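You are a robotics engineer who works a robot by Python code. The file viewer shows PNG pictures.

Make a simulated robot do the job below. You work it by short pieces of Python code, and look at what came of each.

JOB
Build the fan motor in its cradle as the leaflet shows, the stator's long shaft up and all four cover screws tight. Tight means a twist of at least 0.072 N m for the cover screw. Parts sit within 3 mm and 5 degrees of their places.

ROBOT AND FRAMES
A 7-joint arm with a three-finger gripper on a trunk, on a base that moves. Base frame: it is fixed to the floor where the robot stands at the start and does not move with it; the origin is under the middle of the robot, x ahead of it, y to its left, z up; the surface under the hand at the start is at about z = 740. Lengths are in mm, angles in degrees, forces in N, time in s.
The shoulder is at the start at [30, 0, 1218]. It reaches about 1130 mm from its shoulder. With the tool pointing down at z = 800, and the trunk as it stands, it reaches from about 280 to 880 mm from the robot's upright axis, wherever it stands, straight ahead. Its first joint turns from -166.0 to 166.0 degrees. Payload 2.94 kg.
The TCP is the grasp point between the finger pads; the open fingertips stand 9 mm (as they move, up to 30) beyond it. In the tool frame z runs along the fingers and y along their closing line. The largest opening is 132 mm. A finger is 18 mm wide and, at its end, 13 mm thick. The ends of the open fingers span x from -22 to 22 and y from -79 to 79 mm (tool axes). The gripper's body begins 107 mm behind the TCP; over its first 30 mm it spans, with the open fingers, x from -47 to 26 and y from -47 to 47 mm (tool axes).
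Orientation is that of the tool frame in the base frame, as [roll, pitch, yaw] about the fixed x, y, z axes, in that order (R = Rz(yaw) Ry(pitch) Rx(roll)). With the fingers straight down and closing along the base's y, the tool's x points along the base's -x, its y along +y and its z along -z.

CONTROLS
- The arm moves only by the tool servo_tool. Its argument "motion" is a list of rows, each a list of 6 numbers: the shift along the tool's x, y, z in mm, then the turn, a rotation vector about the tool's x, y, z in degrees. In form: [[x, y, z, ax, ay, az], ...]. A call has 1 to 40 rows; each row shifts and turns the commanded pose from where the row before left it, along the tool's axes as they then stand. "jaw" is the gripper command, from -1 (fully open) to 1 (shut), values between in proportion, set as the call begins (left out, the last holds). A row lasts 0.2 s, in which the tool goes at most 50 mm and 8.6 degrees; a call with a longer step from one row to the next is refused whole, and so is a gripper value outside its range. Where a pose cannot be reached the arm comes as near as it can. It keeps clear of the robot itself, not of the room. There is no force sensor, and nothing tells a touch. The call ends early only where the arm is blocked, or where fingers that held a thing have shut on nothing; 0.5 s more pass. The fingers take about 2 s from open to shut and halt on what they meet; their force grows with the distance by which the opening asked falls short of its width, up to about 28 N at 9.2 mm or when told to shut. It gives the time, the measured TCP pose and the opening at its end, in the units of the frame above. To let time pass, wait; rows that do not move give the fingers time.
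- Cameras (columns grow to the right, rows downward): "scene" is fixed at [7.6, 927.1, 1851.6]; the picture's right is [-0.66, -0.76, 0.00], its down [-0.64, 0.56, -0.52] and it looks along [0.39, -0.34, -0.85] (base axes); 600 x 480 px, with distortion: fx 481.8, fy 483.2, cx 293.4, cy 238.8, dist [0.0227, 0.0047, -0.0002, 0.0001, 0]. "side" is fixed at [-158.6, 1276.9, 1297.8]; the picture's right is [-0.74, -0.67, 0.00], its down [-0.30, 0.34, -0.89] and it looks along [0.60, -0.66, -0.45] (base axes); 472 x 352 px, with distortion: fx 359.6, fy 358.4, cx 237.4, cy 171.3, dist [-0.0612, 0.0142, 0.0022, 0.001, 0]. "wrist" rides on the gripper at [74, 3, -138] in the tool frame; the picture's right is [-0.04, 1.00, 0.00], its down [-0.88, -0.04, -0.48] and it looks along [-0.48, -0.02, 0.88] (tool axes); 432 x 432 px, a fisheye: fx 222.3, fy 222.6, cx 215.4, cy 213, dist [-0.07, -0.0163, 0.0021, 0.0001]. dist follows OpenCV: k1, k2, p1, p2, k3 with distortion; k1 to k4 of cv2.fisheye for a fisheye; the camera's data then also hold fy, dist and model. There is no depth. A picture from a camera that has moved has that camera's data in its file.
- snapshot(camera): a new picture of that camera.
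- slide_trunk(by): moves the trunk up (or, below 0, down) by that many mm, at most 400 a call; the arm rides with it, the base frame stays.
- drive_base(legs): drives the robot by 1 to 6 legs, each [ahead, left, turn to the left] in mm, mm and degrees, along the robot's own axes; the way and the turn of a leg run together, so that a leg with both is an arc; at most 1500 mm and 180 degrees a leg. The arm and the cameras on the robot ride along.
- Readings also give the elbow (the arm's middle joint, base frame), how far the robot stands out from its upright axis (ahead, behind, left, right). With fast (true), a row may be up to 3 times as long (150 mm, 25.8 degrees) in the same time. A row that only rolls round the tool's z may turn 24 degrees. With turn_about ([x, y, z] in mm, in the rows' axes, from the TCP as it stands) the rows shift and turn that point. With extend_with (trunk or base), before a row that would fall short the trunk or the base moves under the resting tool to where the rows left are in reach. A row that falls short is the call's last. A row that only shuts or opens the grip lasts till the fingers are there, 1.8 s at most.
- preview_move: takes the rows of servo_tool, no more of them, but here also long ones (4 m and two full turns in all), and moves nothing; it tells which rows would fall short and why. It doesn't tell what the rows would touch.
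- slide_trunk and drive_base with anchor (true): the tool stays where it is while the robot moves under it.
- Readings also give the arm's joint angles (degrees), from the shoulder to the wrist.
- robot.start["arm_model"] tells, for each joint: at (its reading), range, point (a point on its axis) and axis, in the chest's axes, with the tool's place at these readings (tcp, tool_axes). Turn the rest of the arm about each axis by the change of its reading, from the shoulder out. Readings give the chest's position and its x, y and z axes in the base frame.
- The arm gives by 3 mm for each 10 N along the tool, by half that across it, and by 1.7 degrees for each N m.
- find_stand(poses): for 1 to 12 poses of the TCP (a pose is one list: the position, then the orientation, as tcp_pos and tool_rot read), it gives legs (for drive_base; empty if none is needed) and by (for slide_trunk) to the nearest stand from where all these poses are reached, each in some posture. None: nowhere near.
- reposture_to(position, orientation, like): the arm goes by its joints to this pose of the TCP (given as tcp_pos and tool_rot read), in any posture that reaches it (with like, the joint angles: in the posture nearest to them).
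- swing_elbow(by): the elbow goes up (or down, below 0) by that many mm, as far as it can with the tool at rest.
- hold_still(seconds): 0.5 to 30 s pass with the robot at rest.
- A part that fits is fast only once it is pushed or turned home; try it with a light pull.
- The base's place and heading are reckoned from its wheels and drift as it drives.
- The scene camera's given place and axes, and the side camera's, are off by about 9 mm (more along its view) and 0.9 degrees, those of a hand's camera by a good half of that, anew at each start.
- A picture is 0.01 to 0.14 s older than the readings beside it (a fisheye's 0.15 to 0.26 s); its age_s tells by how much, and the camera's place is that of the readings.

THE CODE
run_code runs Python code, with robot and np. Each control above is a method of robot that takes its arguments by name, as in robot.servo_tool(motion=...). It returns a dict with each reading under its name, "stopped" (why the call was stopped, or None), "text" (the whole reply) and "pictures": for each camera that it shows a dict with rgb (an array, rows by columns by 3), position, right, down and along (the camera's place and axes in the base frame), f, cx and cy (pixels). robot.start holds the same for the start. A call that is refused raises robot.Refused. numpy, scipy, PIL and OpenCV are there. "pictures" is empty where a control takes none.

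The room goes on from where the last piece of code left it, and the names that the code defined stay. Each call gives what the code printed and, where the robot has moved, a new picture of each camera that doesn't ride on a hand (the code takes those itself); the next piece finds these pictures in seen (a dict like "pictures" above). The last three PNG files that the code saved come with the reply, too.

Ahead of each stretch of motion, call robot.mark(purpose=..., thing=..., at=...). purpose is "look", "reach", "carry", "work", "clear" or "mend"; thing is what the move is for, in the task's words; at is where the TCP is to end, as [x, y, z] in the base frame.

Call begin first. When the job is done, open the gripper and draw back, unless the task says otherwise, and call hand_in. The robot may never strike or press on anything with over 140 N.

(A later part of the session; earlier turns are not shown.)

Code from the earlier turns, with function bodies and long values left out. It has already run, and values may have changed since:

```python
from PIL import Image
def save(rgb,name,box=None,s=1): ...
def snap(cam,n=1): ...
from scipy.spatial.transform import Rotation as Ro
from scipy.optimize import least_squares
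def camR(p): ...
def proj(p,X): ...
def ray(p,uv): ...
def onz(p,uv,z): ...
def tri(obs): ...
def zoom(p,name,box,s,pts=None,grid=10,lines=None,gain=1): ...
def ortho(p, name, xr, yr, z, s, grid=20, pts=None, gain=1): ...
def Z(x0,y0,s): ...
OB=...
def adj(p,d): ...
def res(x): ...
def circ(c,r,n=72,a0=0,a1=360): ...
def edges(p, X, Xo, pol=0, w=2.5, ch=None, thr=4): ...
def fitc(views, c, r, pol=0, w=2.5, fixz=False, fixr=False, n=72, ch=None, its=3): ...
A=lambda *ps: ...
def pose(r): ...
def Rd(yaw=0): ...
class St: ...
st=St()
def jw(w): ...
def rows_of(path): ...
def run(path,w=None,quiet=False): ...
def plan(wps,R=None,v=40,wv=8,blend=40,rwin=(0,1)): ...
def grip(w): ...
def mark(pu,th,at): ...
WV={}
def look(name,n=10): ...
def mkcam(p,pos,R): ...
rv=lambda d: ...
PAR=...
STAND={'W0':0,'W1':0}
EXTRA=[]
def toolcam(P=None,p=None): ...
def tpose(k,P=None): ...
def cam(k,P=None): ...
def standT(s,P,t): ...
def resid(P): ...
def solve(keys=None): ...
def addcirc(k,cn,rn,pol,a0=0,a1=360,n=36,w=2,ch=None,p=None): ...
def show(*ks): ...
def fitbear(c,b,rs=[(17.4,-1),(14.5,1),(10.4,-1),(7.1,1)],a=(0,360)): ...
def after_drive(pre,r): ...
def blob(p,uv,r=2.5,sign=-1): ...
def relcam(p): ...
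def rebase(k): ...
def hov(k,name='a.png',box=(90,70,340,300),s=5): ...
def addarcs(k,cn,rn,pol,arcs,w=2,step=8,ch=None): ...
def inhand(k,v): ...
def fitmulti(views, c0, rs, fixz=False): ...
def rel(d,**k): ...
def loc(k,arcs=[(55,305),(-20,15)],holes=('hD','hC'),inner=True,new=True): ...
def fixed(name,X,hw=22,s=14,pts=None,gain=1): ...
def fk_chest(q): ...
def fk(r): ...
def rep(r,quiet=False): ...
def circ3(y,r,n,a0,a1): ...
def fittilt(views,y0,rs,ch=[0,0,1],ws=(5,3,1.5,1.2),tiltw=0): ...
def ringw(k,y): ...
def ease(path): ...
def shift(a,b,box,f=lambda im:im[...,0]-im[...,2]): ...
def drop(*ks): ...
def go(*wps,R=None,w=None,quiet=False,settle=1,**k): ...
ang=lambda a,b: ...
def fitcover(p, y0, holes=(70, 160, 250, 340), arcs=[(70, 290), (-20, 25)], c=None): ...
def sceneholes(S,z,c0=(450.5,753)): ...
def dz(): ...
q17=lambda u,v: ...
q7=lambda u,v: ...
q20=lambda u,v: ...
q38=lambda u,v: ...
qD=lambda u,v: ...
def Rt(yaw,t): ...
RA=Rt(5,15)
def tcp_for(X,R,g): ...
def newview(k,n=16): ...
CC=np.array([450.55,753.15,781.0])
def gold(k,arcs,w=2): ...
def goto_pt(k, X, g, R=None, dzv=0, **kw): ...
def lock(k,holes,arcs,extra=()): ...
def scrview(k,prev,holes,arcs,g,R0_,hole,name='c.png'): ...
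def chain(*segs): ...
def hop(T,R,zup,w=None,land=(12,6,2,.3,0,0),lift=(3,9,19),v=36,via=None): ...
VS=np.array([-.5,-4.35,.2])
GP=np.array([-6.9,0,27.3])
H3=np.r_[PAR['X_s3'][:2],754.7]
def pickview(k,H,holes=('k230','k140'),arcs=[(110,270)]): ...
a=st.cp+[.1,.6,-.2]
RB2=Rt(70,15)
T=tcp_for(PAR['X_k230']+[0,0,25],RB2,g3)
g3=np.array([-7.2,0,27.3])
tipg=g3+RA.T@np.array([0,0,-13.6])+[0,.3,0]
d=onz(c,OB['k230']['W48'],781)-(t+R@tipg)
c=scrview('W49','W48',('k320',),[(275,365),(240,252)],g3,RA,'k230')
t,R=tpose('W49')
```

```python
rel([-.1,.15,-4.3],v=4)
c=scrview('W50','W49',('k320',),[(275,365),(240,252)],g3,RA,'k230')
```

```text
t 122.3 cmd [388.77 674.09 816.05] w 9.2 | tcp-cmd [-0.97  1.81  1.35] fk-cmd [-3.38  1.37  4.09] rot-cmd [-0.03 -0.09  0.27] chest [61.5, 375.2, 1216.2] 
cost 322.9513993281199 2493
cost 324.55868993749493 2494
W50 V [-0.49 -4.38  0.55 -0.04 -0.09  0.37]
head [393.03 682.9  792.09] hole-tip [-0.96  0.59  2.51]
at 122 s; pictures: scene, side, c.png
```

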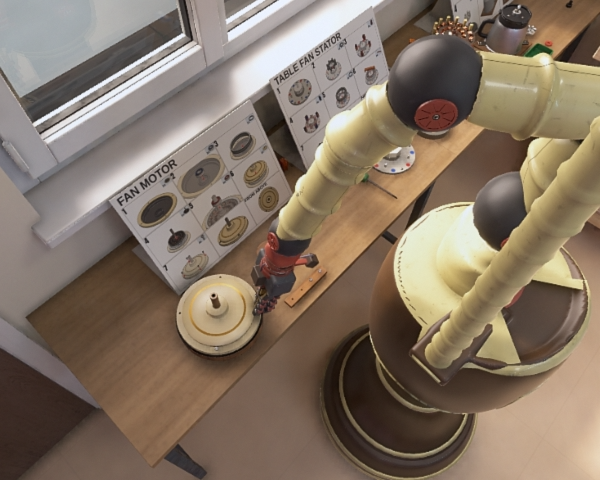

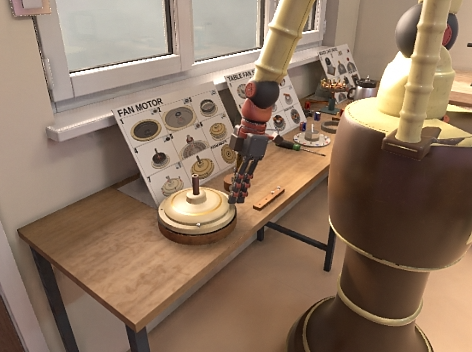

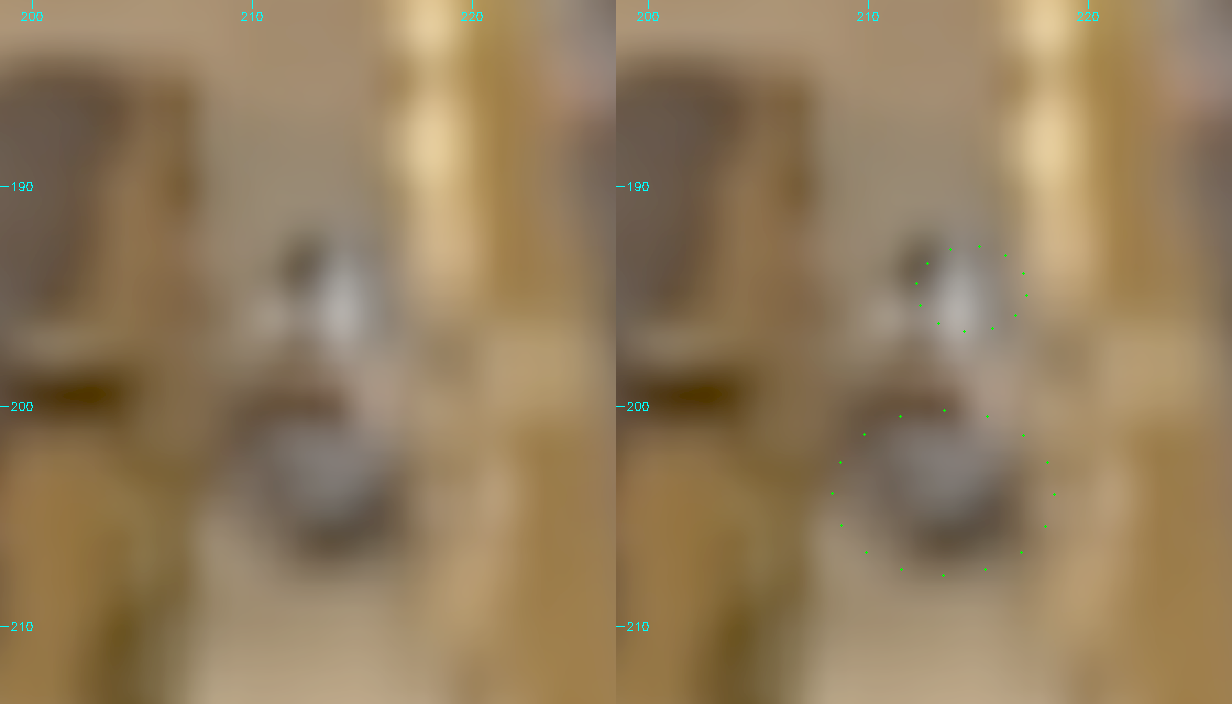

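```python
mark('clear','cover screw',st.cp+[0,0,40])
a=st.cp+[-.2,.1,-.6];run([(a,st.cR)]*5,w=15)
c=scrview('W51','W50',('k320',),[(275,365),(240,252)],g3,RA,'k230');X=PAR['X_k230'];print([(z,proj(c,X+[0,0,z])) for z in (6,9,12)])
drop('W49','W50','W51')
RM=Rt(5,-15);GM=np.array([6.1,0,27.3])
H2=np.r_[PAR['X_s2'][:2],754.7];T=H2-RM@GM-VS
mark('reach','cover screw',T)
hop(T,RM,868)
c=newview('W52');PAR['V_W52'][:3]=VS;c=cam('W52')
zoom(c,'a.png',(100,90,432,330),4,proj(c,[PAR['X_'+n] for n in OB]),grid=20);fixed('b.png',[420,750,785],48,7)
```

```text
t 123.9 cmd [388.57 674.19 815.45] w 14.8 | tcp-cmd [-1.37  1.31  1.05] fk-cmd [-3.64 -0.2   2.88] rot-cmd [-0.13 -0.06  0.27] chest [61.5, 375.1, 1216.2] 
cost 327.7671040730368 2530
cost 327.8692343941445 2530
W51 V [-0.72 -5.06  0.44 -0.12 -0.06  0.35]
head [392.59 682.28 791.36] hole-tip [-0.51  1.23  3.24]
[(6, array([214.48, 200.21])), (9, array([214.48, 202.48])), (12, array([214.48, 204.8 ]))]
t 127.2 cmd [388.91 529.17 779.29] w 14.8 | tcp-cmd [-0.51  1.93 37.01] fk-cmd [-2.25 -0.58 39.77] rot-cmd [ 1.7  -1.79  4.54] chest [63.5, 373.6, 1221.6]
at 127 s; pictures: scene, side, c.png, a.png, b.png
```

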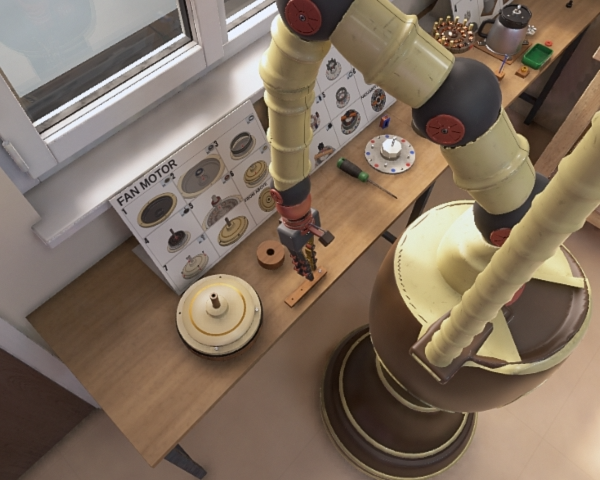

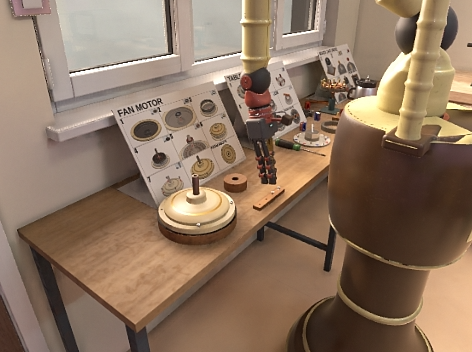

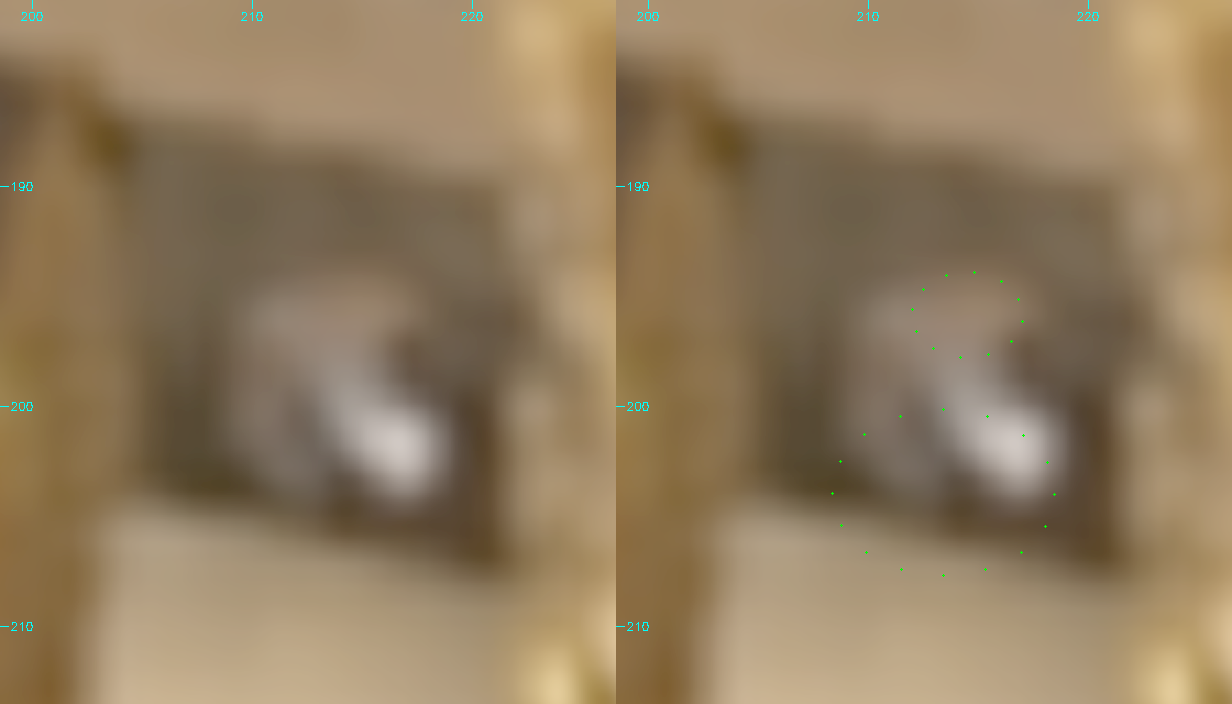

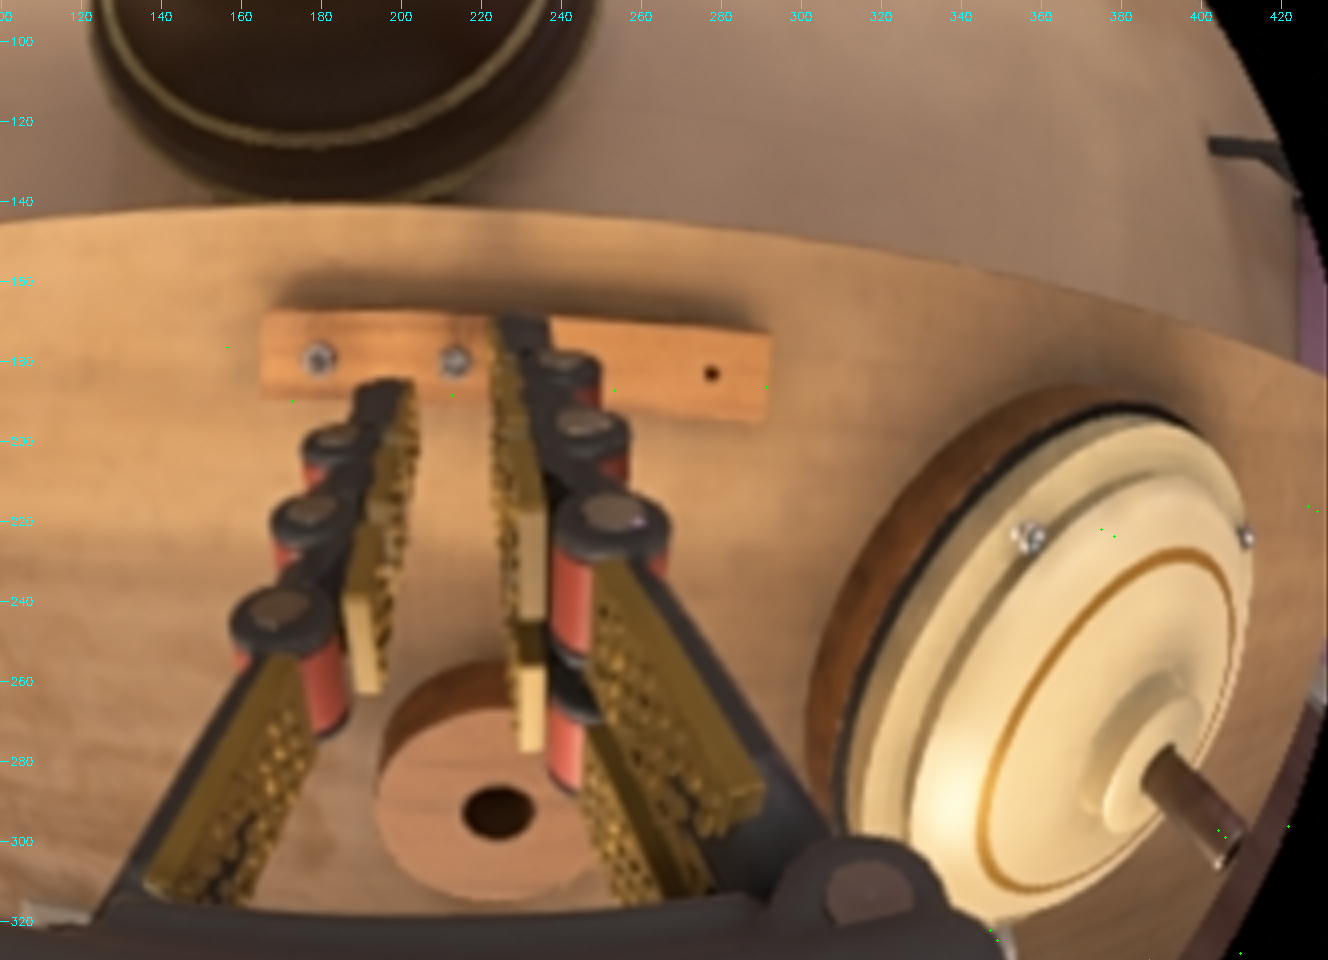

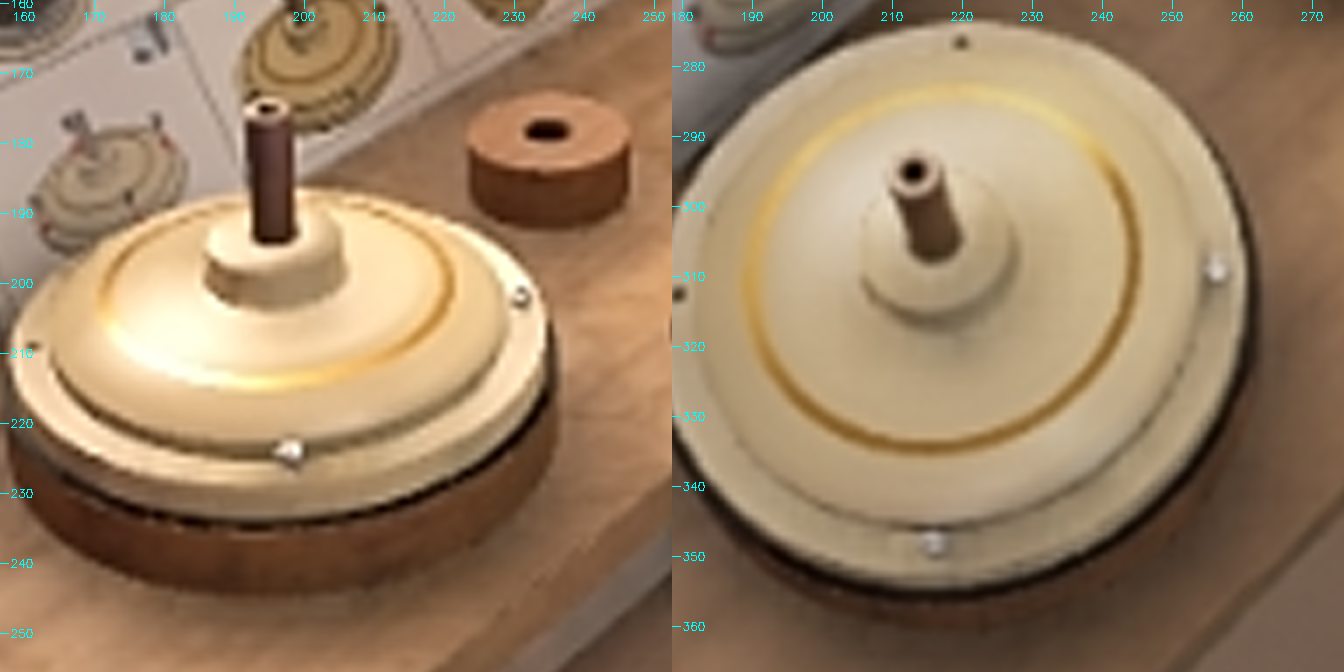

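```python
print(st.r['text'])
```

```text
t: 127.2
tcp_pos: [388.4, 531.1, 816.3]
tool_rot: [178.5, -13.0, -170.1]
gripper_width: 14.8
joint angles: [-24.3, 41.5, 10.9, 127.8, -158.2, -12.6, 173.0]
elbow: [408.0, 517.3, 1494.3]
out of reach, approached as far as the arm can: row 13 (row 13: joint 7 at its end (1 is at the shoulder); short by 7.0 mm and 2.0 degrees)
joints allow a turn about the tool's z of: [0.0, -340.0]
trunk travel left (down, up): [-284.0, 256.0]
robot x, y, heading: [55.5, 368.2, 0.3]
stands out: [464.0, 277.0, 288.0, 270.0]
chest position: [63.5, 373.6, 1221.6]
chest axes: [[1.0, 0.0019, -0.0038], [-0.0019, 1.0, -0.0026], [0.0038, 0.0026, 1.0]]
at 127 s; pictures: none, as the robot has not moved
```

```python
STAND.pop('W52');PAR.pop('V_W52')
def fkw(q):
    t,R,js=fk_chest(q);C=np.array(st.r['chest axes']).T;return C@t+st.r['chest position'],C@R,js@C.T+st.r['chest position']
def ik(p,R,q0):
    f=lambda q:np.r_[fkw(q)[0]-p,Ro.from_matrix(fkw(q)[1]@R.T).as_rotvec(degrees=True)*5,(q-q0)*.01]
    return least_squares(f,np.array(q0,float)).x
q0=np.array(st.r['joint angles']);Th=T+[0,0,45];q1=ik(Th,RM,np.array([-24,30,35,105,15,25,5.]));print(q1)
for s in np.linspace(0,1,9):
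    p,R,_=fkw(q0+(q1-q0)*s);print(p+R@[0,0,31],end=' ')
```

```text
[-24.09  26.    36.74 110.85  13.52  21.09   5.97]
[379.77 528.26 788.84] [409.87 547.94 785.22] [440.58 550.44 783.76] [463.03 538.56 783.92] [470.98 518.99 785.  ] [462.3  500.58 786.42] [439.5  492.23 788.04] [409.26 500.61 790.33] [380.91 528.47 794.35]
at 127 s; pictures: none, as the robot has not moved
```

```python
Th=T+[-1,2,70];q1=ik(Th,RM,np.array([-24,25,36,108,13,24,6.]))
mark('mend','cover screw',Th)
r=robot.reposture_to(position=[float(v) for v in Th],orientation=[float(v) for v in Ro.from_matrix(RM).as_euler('xyz',degrees=True)],like=[float(v) for v in q1])
st.cp,st.cR=Th-[-1,2,.7],RM;rep(r);print(r['joint angles'],r['trunk travel left (down, up)'])
_run0=run
def run(path,w=None,quiet=False,**kw):
    for i in range(0,len(path),40):
        seg=path[i:i+40];k=dict(kw) if w is None else dict(kw,jaw=jw(w))
        r=robot.servo_tool(motion=rows_of(seg),**k);st.cp,st.cR=np.array(seg[-1][0]),seg[-1][1];rep(r,quiet)
        if r['stopped'] or 'out of reach' in r['text']: print(r['text']);raise RuntimeError('stopped')
    if not quiet: print('   q',r['joint angles'])
    return r
mark('reach','cover screw',T)
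go(T+[0,0,12],v=25,settle=2)
c=newview('W53');PAR['V_W53'][:3]=VS;c=cam('W53')
zoom(c,'a.png',(100,90,432,330),4,proj(c,[PAR['X_'+n] for n in OB]),grid=20)
```

```text
t 131.8 cmd [388.91 529.17 848.59] w 14.8 | tcp-cmd [-0.21  2.83  1.01] fk-cmd [-2.59 -0.81  3.33] rot-cmd [ 0.11 -0.09  0.07] chest [63.9, 373.5, 1219.7] 
[-24.1, 46.5, -7.3, 137.8, 16.6, 17.5, 2.7] [-286.0, 254.0]
t 133.5 cmd [388.91 529.17 791.29] w 14.8 | tcp-cmd [0.49 2.43 2.21] fk-cmd [-1.53  0.    3.77] rot-cmd [ 0.1   0.01 -0.03] chest [64.0, 373.6, 1219.7] 
   q [-24.1, 53.3, -4.1, 133.2, 23.8, 12.4, -4.7]
at 134 s; pictures: scene, side, a.png
```

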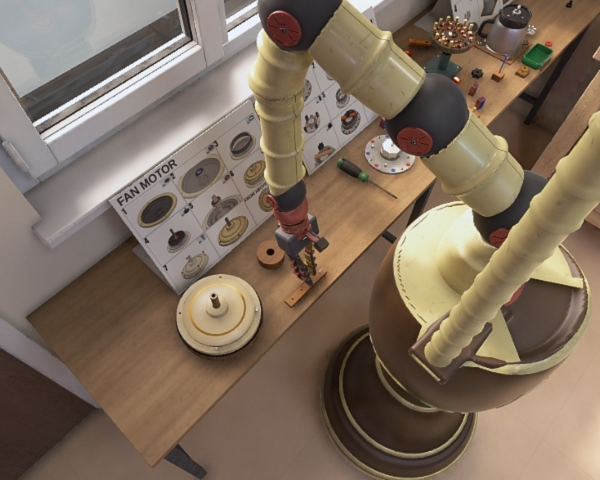

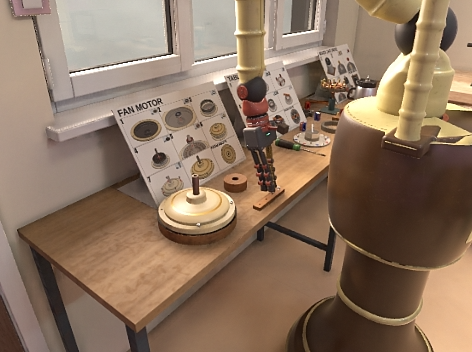

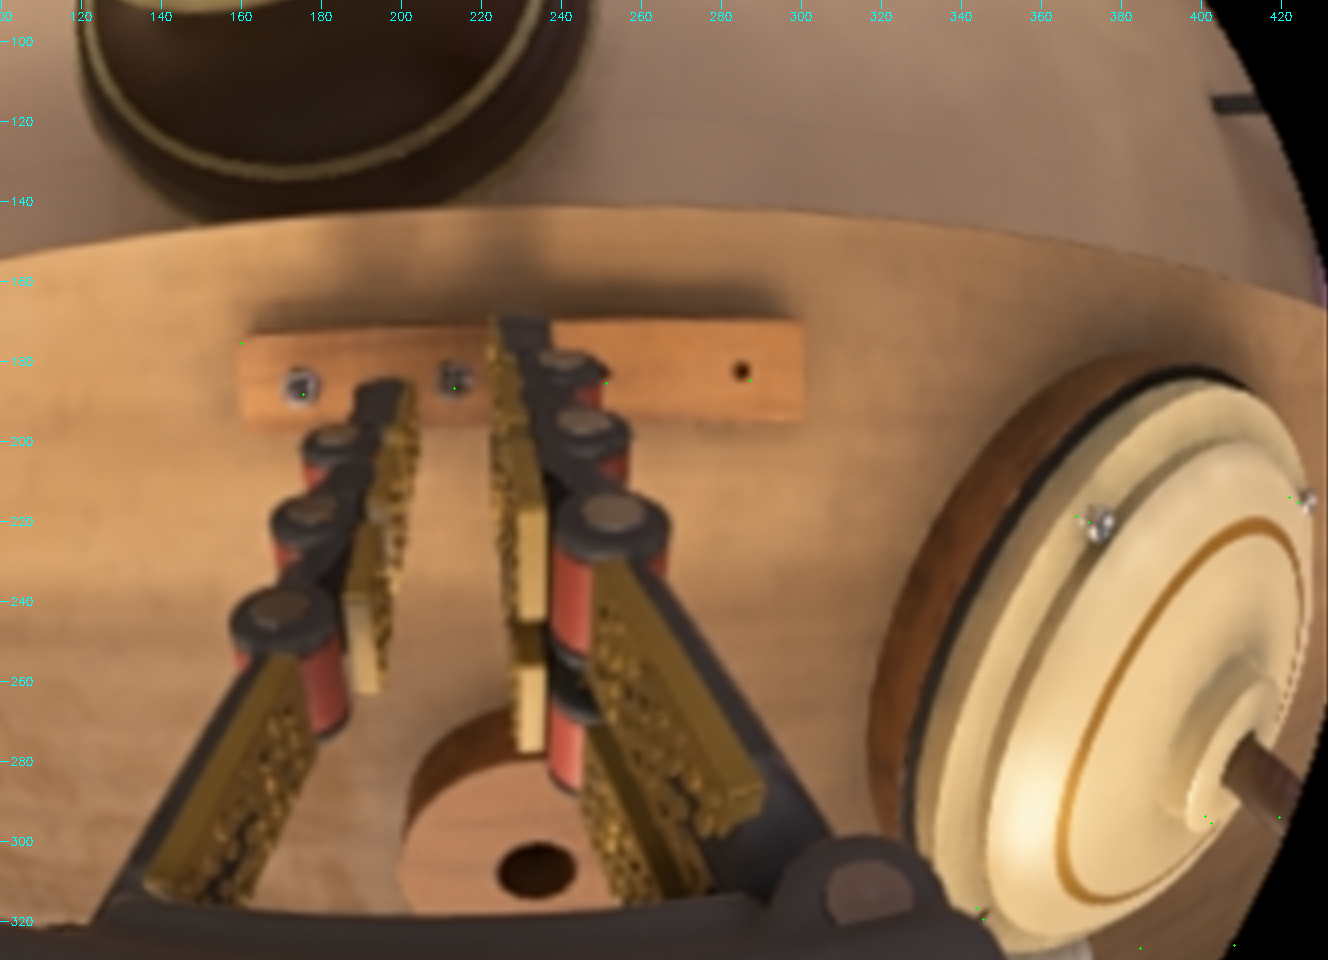

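```python
zz=Z(100,90,4);W53=WV['W53']
PAR['X_e4']=np.r_[PAR['X_s4'][:2],748];PAR['X_e3']=np.r_[PAR['X_s3'][:2],748];OB['e4']=dict(W53=blob(W53,zz(741,371),4));OB['e3']={}
EXTRA.append(lambda P:np.r_[P['X_e4']-P['X_s4']+[0,0,7],P['X_e3']-P['X_s3']+[0,0,7]]/.3)
OB['s1']['W53']=zz(301,386);OB['s2']['W53']=zz(456,379)
solve(['V_W53']);c=lock('W53',('e4',),[(150,320)]);t,R=tpose('W53')
H2=onz(c,zz(456,379),755.7)-[0,0,1];print(H2)
goto_pt('W53',H2,GM,v=5)
c=newview('W54');PAR['V_W54']=PAR['V_W53'].copy();c=lock('W54',('e4',),[(170,300)]);t,R=tpose('W54');print(R.T@(H2-t))
zoom(c,'a.png',(191,168,235,206),18,proj(c,circ(t+R@GM+[0,0,1.6],4.5,12)),gain=1.3)
```

```text
cost 320.1977822584423 2443
cost 323.13791990636474 2485
cost 323.29824650483874 2485
W53 V [ 1.19 -4.26 -0.08  0.01  0.02  0.09]
[375.03 524.19 754.7 ]
t 135.0 cmd [386.76 529.6  779.57] w 14.8 | tcp-cmd [-0.26  1.6   1.83] fk-cmd [-3.12 -1.3   3.79] rot-cmd [ 0.1   0.01 -0.03] chest [64.2, 373.6, 1219.7] 
   q [-24.2, 54.5, -3.1, 132.4, 26.5, 11.3, -7.4]
cost 325.39972668846957 2531
cost 325.559218358669 2531
W54 V [ 0.66 -4.66  0.44  0.04  0.01 -0.02]
[ 5.43  0.31 27.65]
at 135 s; pictures: scene, side, a.png
```

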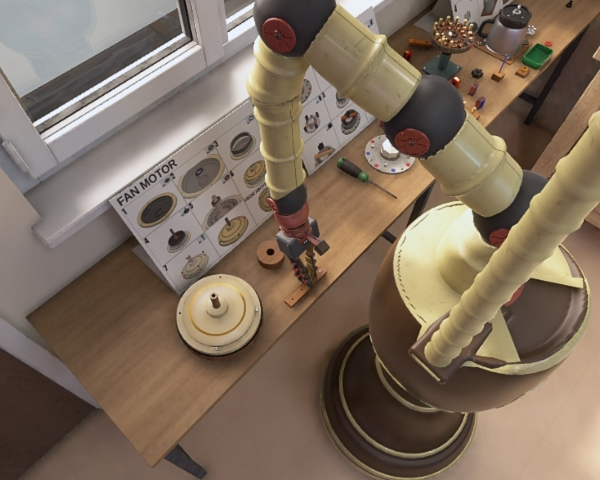

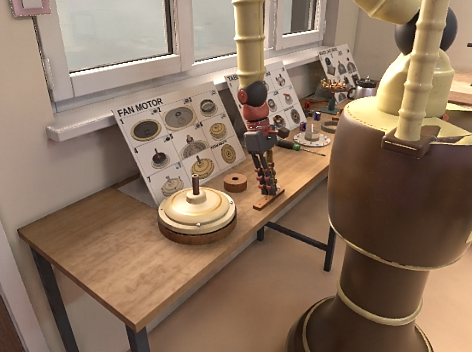

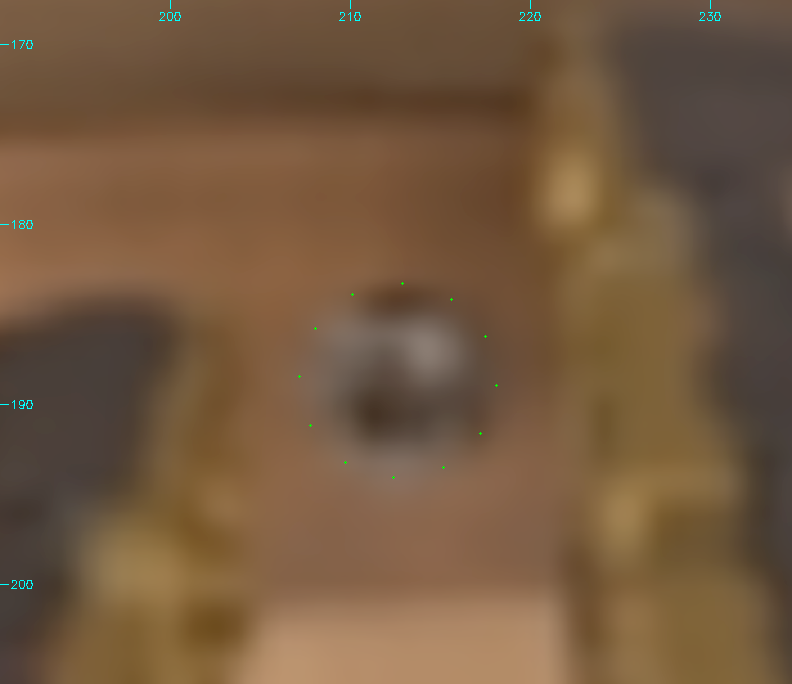

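```python
grip(2);assert 8<st.r['gripper_width']<10
W55=look('W55',24);drop('W54')
g2=np.array([5.6,0,27.6]);RB3=Rt(-60,-15);T=tcp_for(PAR['X_k320']+[0,0,25],RB3,g2)
mark('carry','cover screw',T-[0,0,14])
hop(T,RB3,868)
c=newview('W56',30)
zoom(c,'b.png',(30,40,360,300),4,proj(c,[PAR['X_'+n] for n in OB]),grid=20)
Image.fromarray(np.hstack([zoom(p,None,(198,174,228,204),20,gain=1.5) for p in (W55,c)])).save('c.png');fixed('a.png',PAR['X_k320']+[0,0,10],16,20)
```

```text
t 136.0 cmd [386.76 529.6  779.57] w 8.7 | tcp-cmd [-0.76  2.3   1.43] fk-cmd [-2.64 -0.55  3.55] rot-cmd [-0.01  0.1   0.  ] chest [64.1, 373.6, 1219.7] 
   q [-24.3, 54.6, -3.2, 132.3, 26.1, 11.4, -6.9]
t 139.9 cmd [526.9  688.22 830.21] w 8.7 | tcp-cmd [-1.1   1.08  1.29] fk-cmd [-2.53  0.71  5.32] rot-cmd [-0.05  0.08  0.03] chest [64.2, 375.5, 1219.6] 
   q [-28.6, 53.8, -7.5, 116.4, 42.2, 22.8, 48.7]
at 140 s; pictures: scene, side, b.png, c.png, a.png
```

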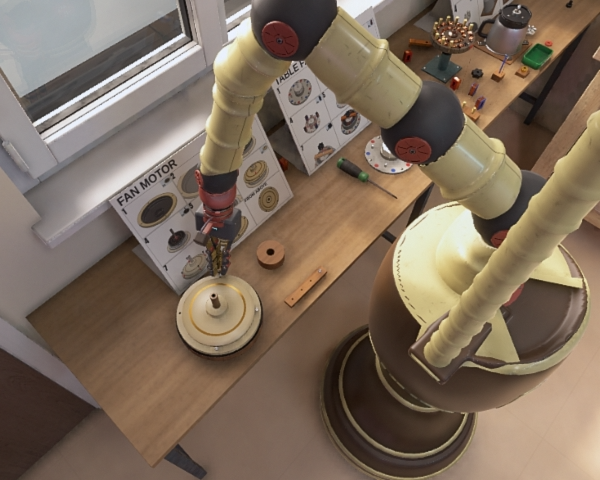

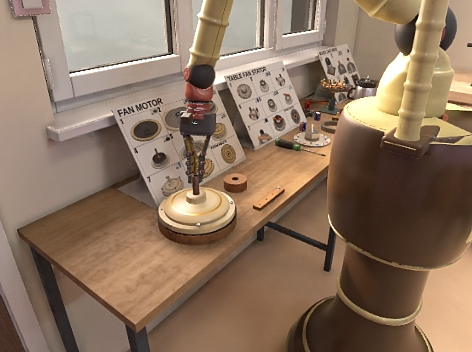

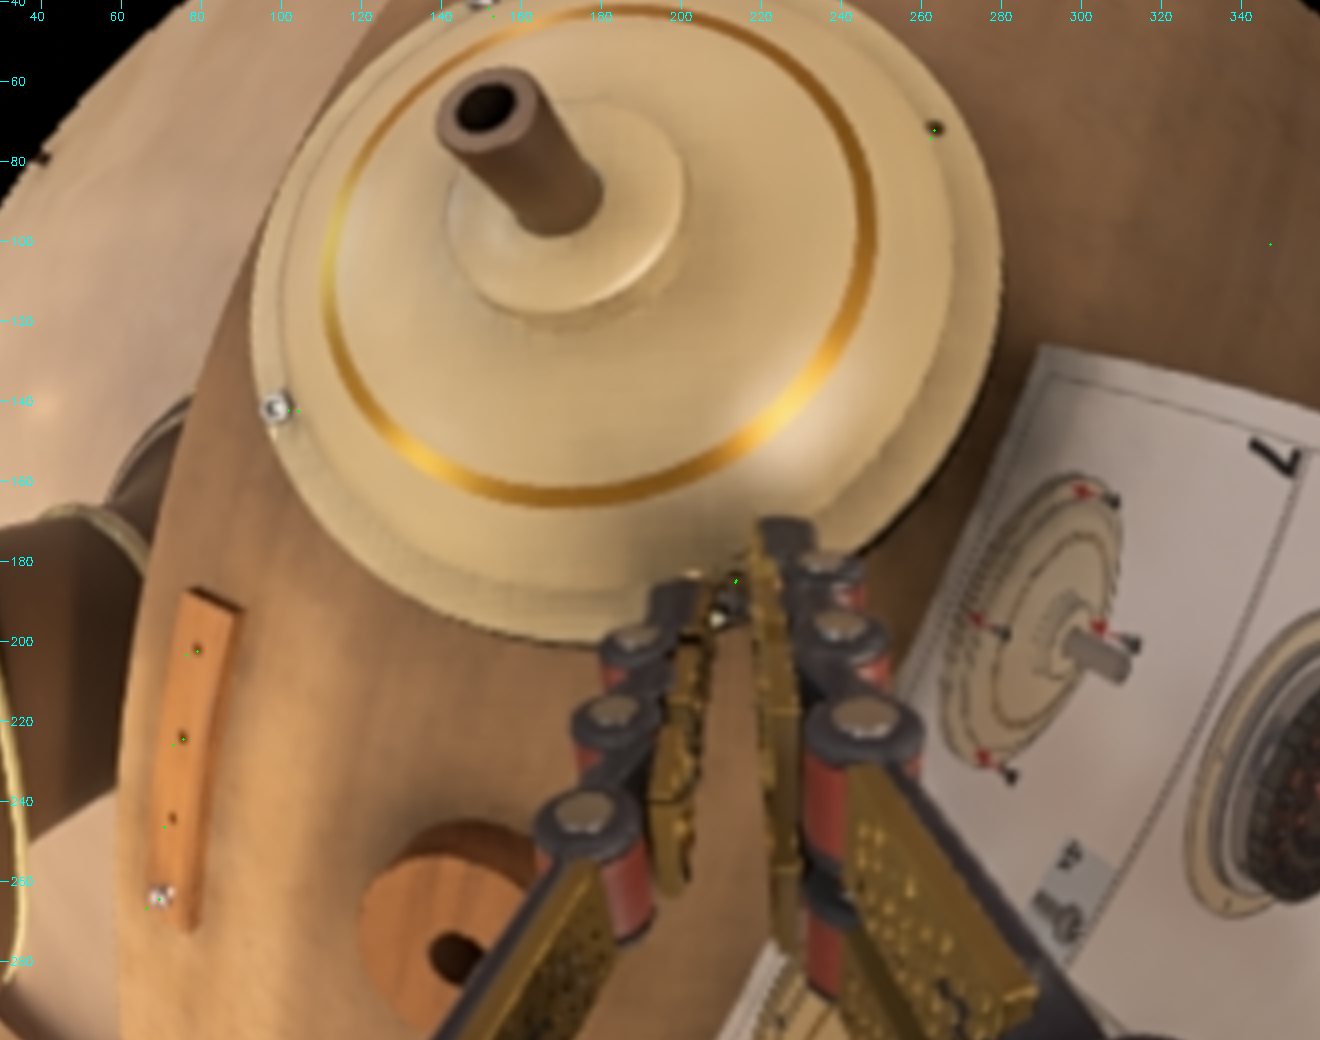

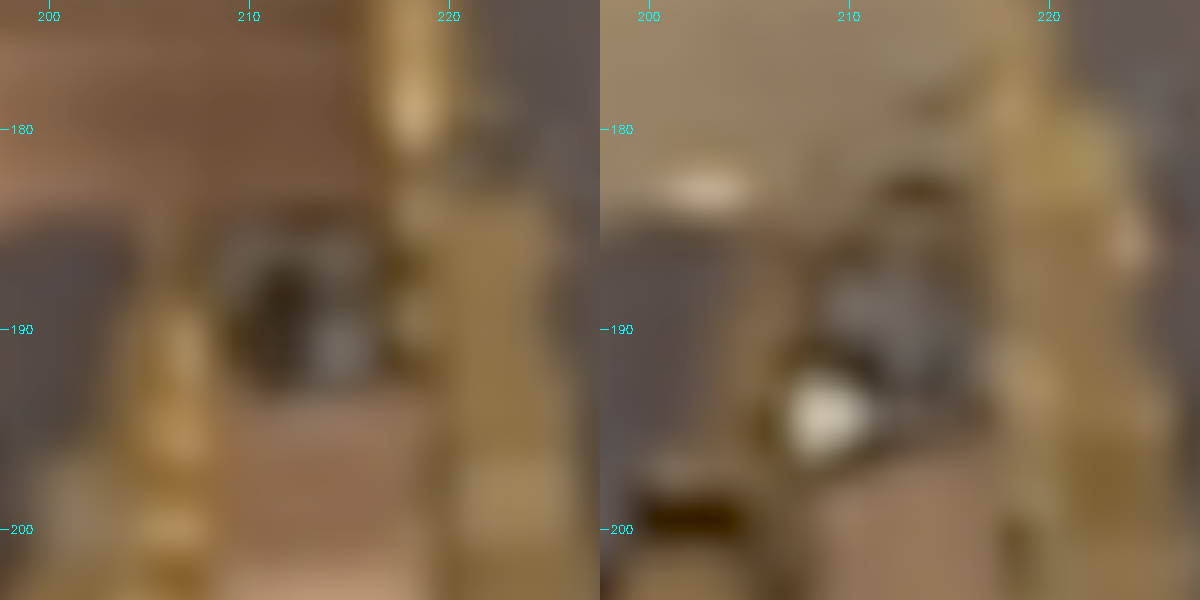

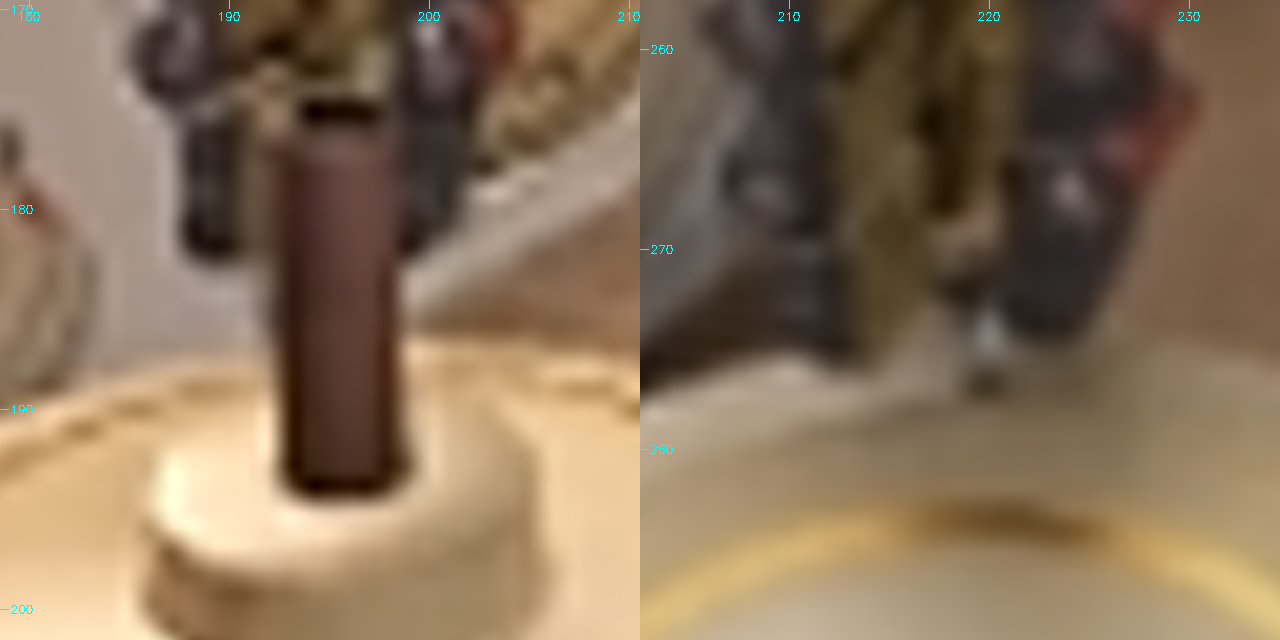

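```python
W56=WV['W56'];zz=Z(30,40,4)
OB['e4']['W56']=blob(W56,zz(197,650),2.6);OB['e3']['W56']=blob(W56,zz(183,737),2.6)
c=lock('W56',('k50',),[(170,480)]);t,R=tpose('W56');tip2=g2+RM.T@np.array([0,0,-13.6])+[0,.2,0]
print(PAR['X_k320'],PAR['X_k320']-(t+R@tip2))
x,m,_=fitc([(c,-15,100),(c,170,305)],CC,99,-1,fixz=True,fixr=True);print('cover',x,m,ang(onz(c,OB['k50']['W56'],781),x[:3]))
Hd=t+R@g2
Image.fromarray(np.hstack([zoom(c,None,(198,174,228,204),20,proj(c,np.vstack([circ(Hd+[0,0,1],4.5,16),circ(PAR['X_k320'],2.25,12)])),gain=1.8),zoom(c,None,(280,248,310,278),20,gain=1.5)])).save('c.png')
```

```text
cost 331.4156981360028 2579
cost 331.2710030596551 2579
W56 V [ 0.15 -4.54  0.13 -0.22  0.09  0.08]
[520.22 694.69 781.  ] [ -0.64   0.2  -10.5 ]
cover [450.82 753.18 781.    99.  ] 0.10202918134503622 (np.float64(49.867640645598044), np.float64(90.70387970422013))
at 140 s; pictures: c.png
```

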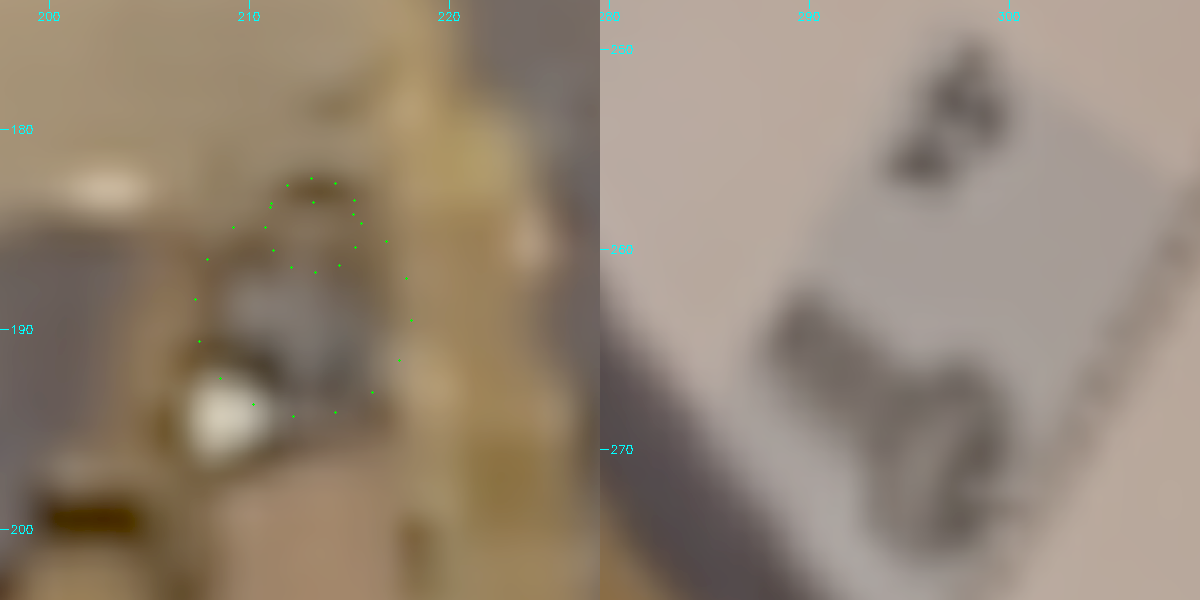

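```python
a=st.cp+[-.65,.45,0]
run([(a+[0,0,z],st.cR) for z in (-2,-6,-9,-10.5,-12,-13,-13,-13)])
c=scrview('W57','W56',('k50',),[(170,480)],g2,RM,'k320');fixed('a.png',PAR['X_k320']+[0,0,10],16,20)
```

```text
t 141.6 cmd [526.25 688.67 817.21] w 8.7 | tcp-cmd [-1.05  2.33  1.49] fk-cmd [-2.4  -0.02  4.9 ] rot-cmd [0.04 0.13 0.03] chest [64.0, 375.2, 1219.6] 
   q [-28.6, 55.1, -6.9, 115.6, 44.1, 22.0, 46.7]
cost 339.53407526097163 2669
cost 338.64890544413396 2669
W57 V [ 1.   -5.    0.14  0.03  0.07  0.17]
head [520.91 694.53 792.16] hole-tip [-0.67  0.15  2.44]
at 142 s; pictures: scene, side, c.png, a.png
```

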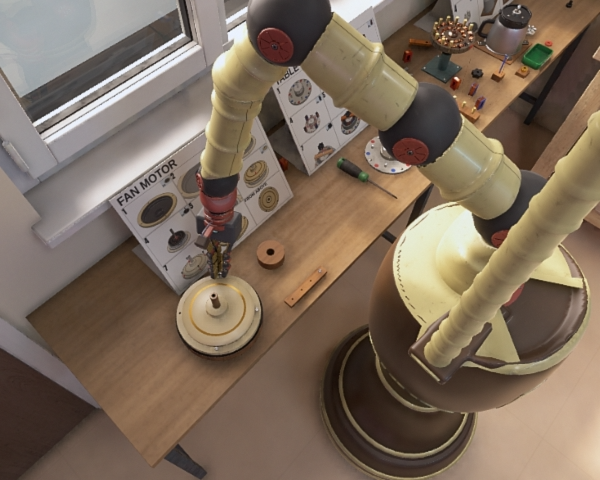

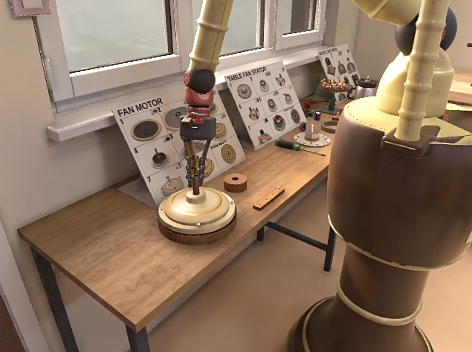

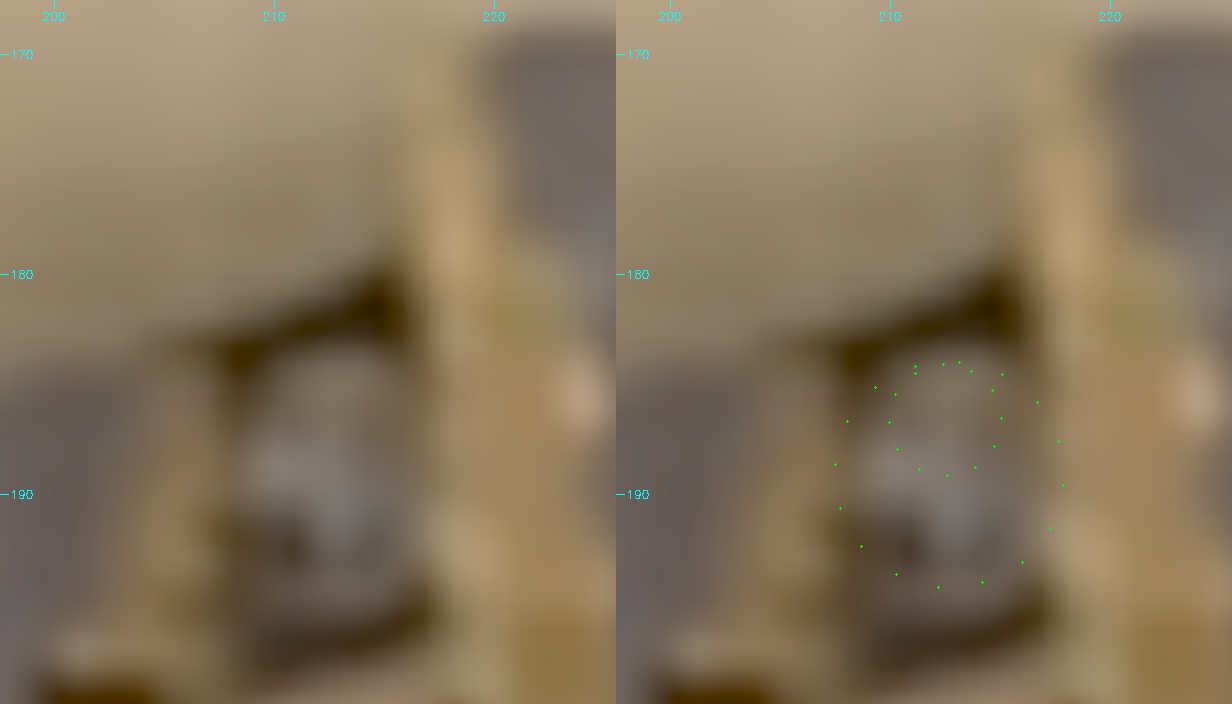

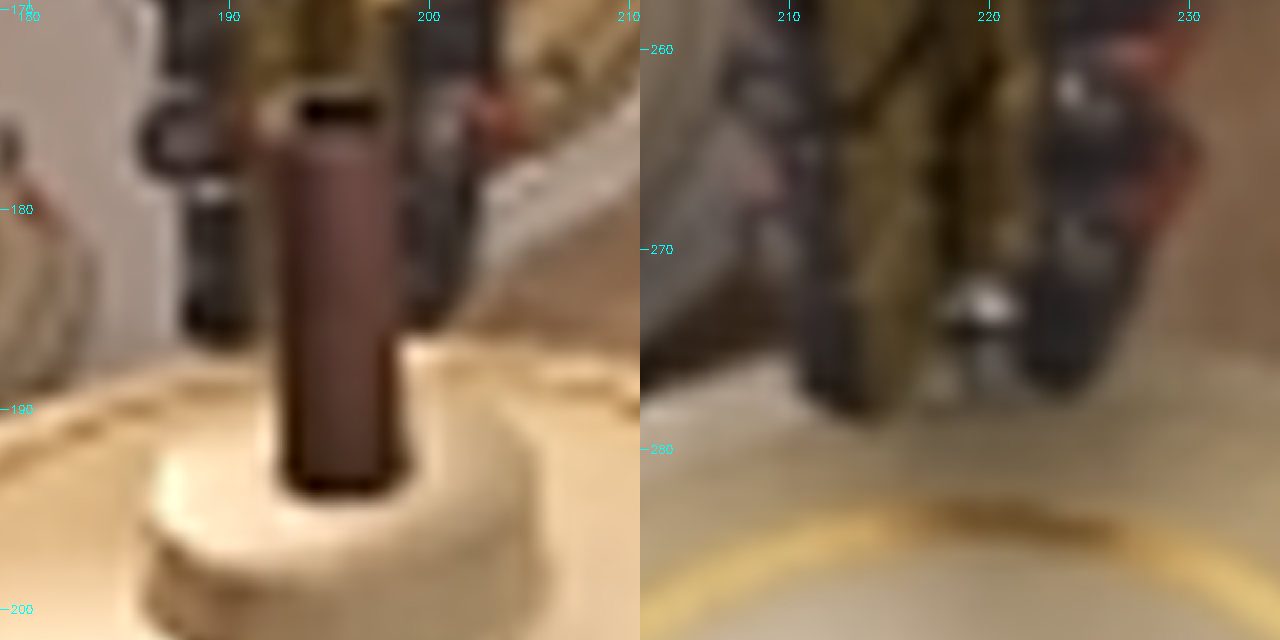

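```python
mark('clear','cover screw',st.cp+[0,0,40])
a=st.cp+[-.5,.1,-.6];run([(a,st.cR)]*5,w=15)
c=scrview('W58','W57',('k50',),[(170,480)],g2,RM,'k320');drop('W57','W58')
RM1=Rt(20,-15);VS2=np.array([.7,-4.6,.4])
H1=np.r_[onz(cam('W53'),OB['s1']['W53'],755.7)[:2],754.7];T=H1-RM1@GM-VS2;print(H1,ik(T,RM1,np.array([-24,54,-3,132,26,11,-7.])),ik(T,Rt(5,-15),np.array([-24,54,-3,132,26,11,-7.])))
mark('reach','cover screw',T)
hop(T,RM1,868)
c=newview('W59');PAR['V_W59'][:3]=VS2;c=lock('W59',('e4',),[(190,290)]);t,R=tpose('W59');print(R.T@(H1-t))
zoom(c,'a.png',(191,168,235,206),18,proj(c,circ(t+R@GM+[0,0,1.6],4.5,12)),gain=1.3);fixed('b.png',[450,750,785],48,7)
```

```text
t 143.4 cmd [525.75 688.77 816.61] w 14.6 | tcp-cmd [-0.35  1.23  1.29] fk-cmd [-1.67 -0.48  5.15] rot-cmd [ 0. -0. -0.] chest [64.6, 374.1, 1219.9] 
   q [-28.7, 55.1, -6.8, 115.6, 44.4, 21.8, 46.6]
cost 347.1315226360691 2759
cost 347.22101202905174 2759
W58 V [ 1.14 -5.28  0.13 -0.02 -0.09  0.11]
head [520.63 694.34 791.51] hole-tip [-0.43  0.35  3.09]
[378.03 489.67 754.7 ] [-22.58  54.94  -2.73 132.31   3.55  10.37  -0.87] [-19.97  54.84  -2.57 132.62  21.98  10.22  -7.05]
t 147.7 cmd [389.5  498.7  779.09] w 14.6 | tcp-cmd [-2.    2.7   3.21] fk-cmd [-4.08 -1.02  4.44] rot-cmd [0.18 0.07 0.05] chest [62.7, 372.7, 1219.4] 
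   q [-22.5, 50.0, 5.2, 128.8, 5.2, 10.8, -2.7]
cost 333.98880502932536 2617
cost 333.85137856504315 2617
W59 V [-0.14 -3.9   1.29  0.14  0.1   0.03]
[ 5.32 -1.01 28.02]
at 148 s; pictures: scene, side, c.png, a.png, b.png
```

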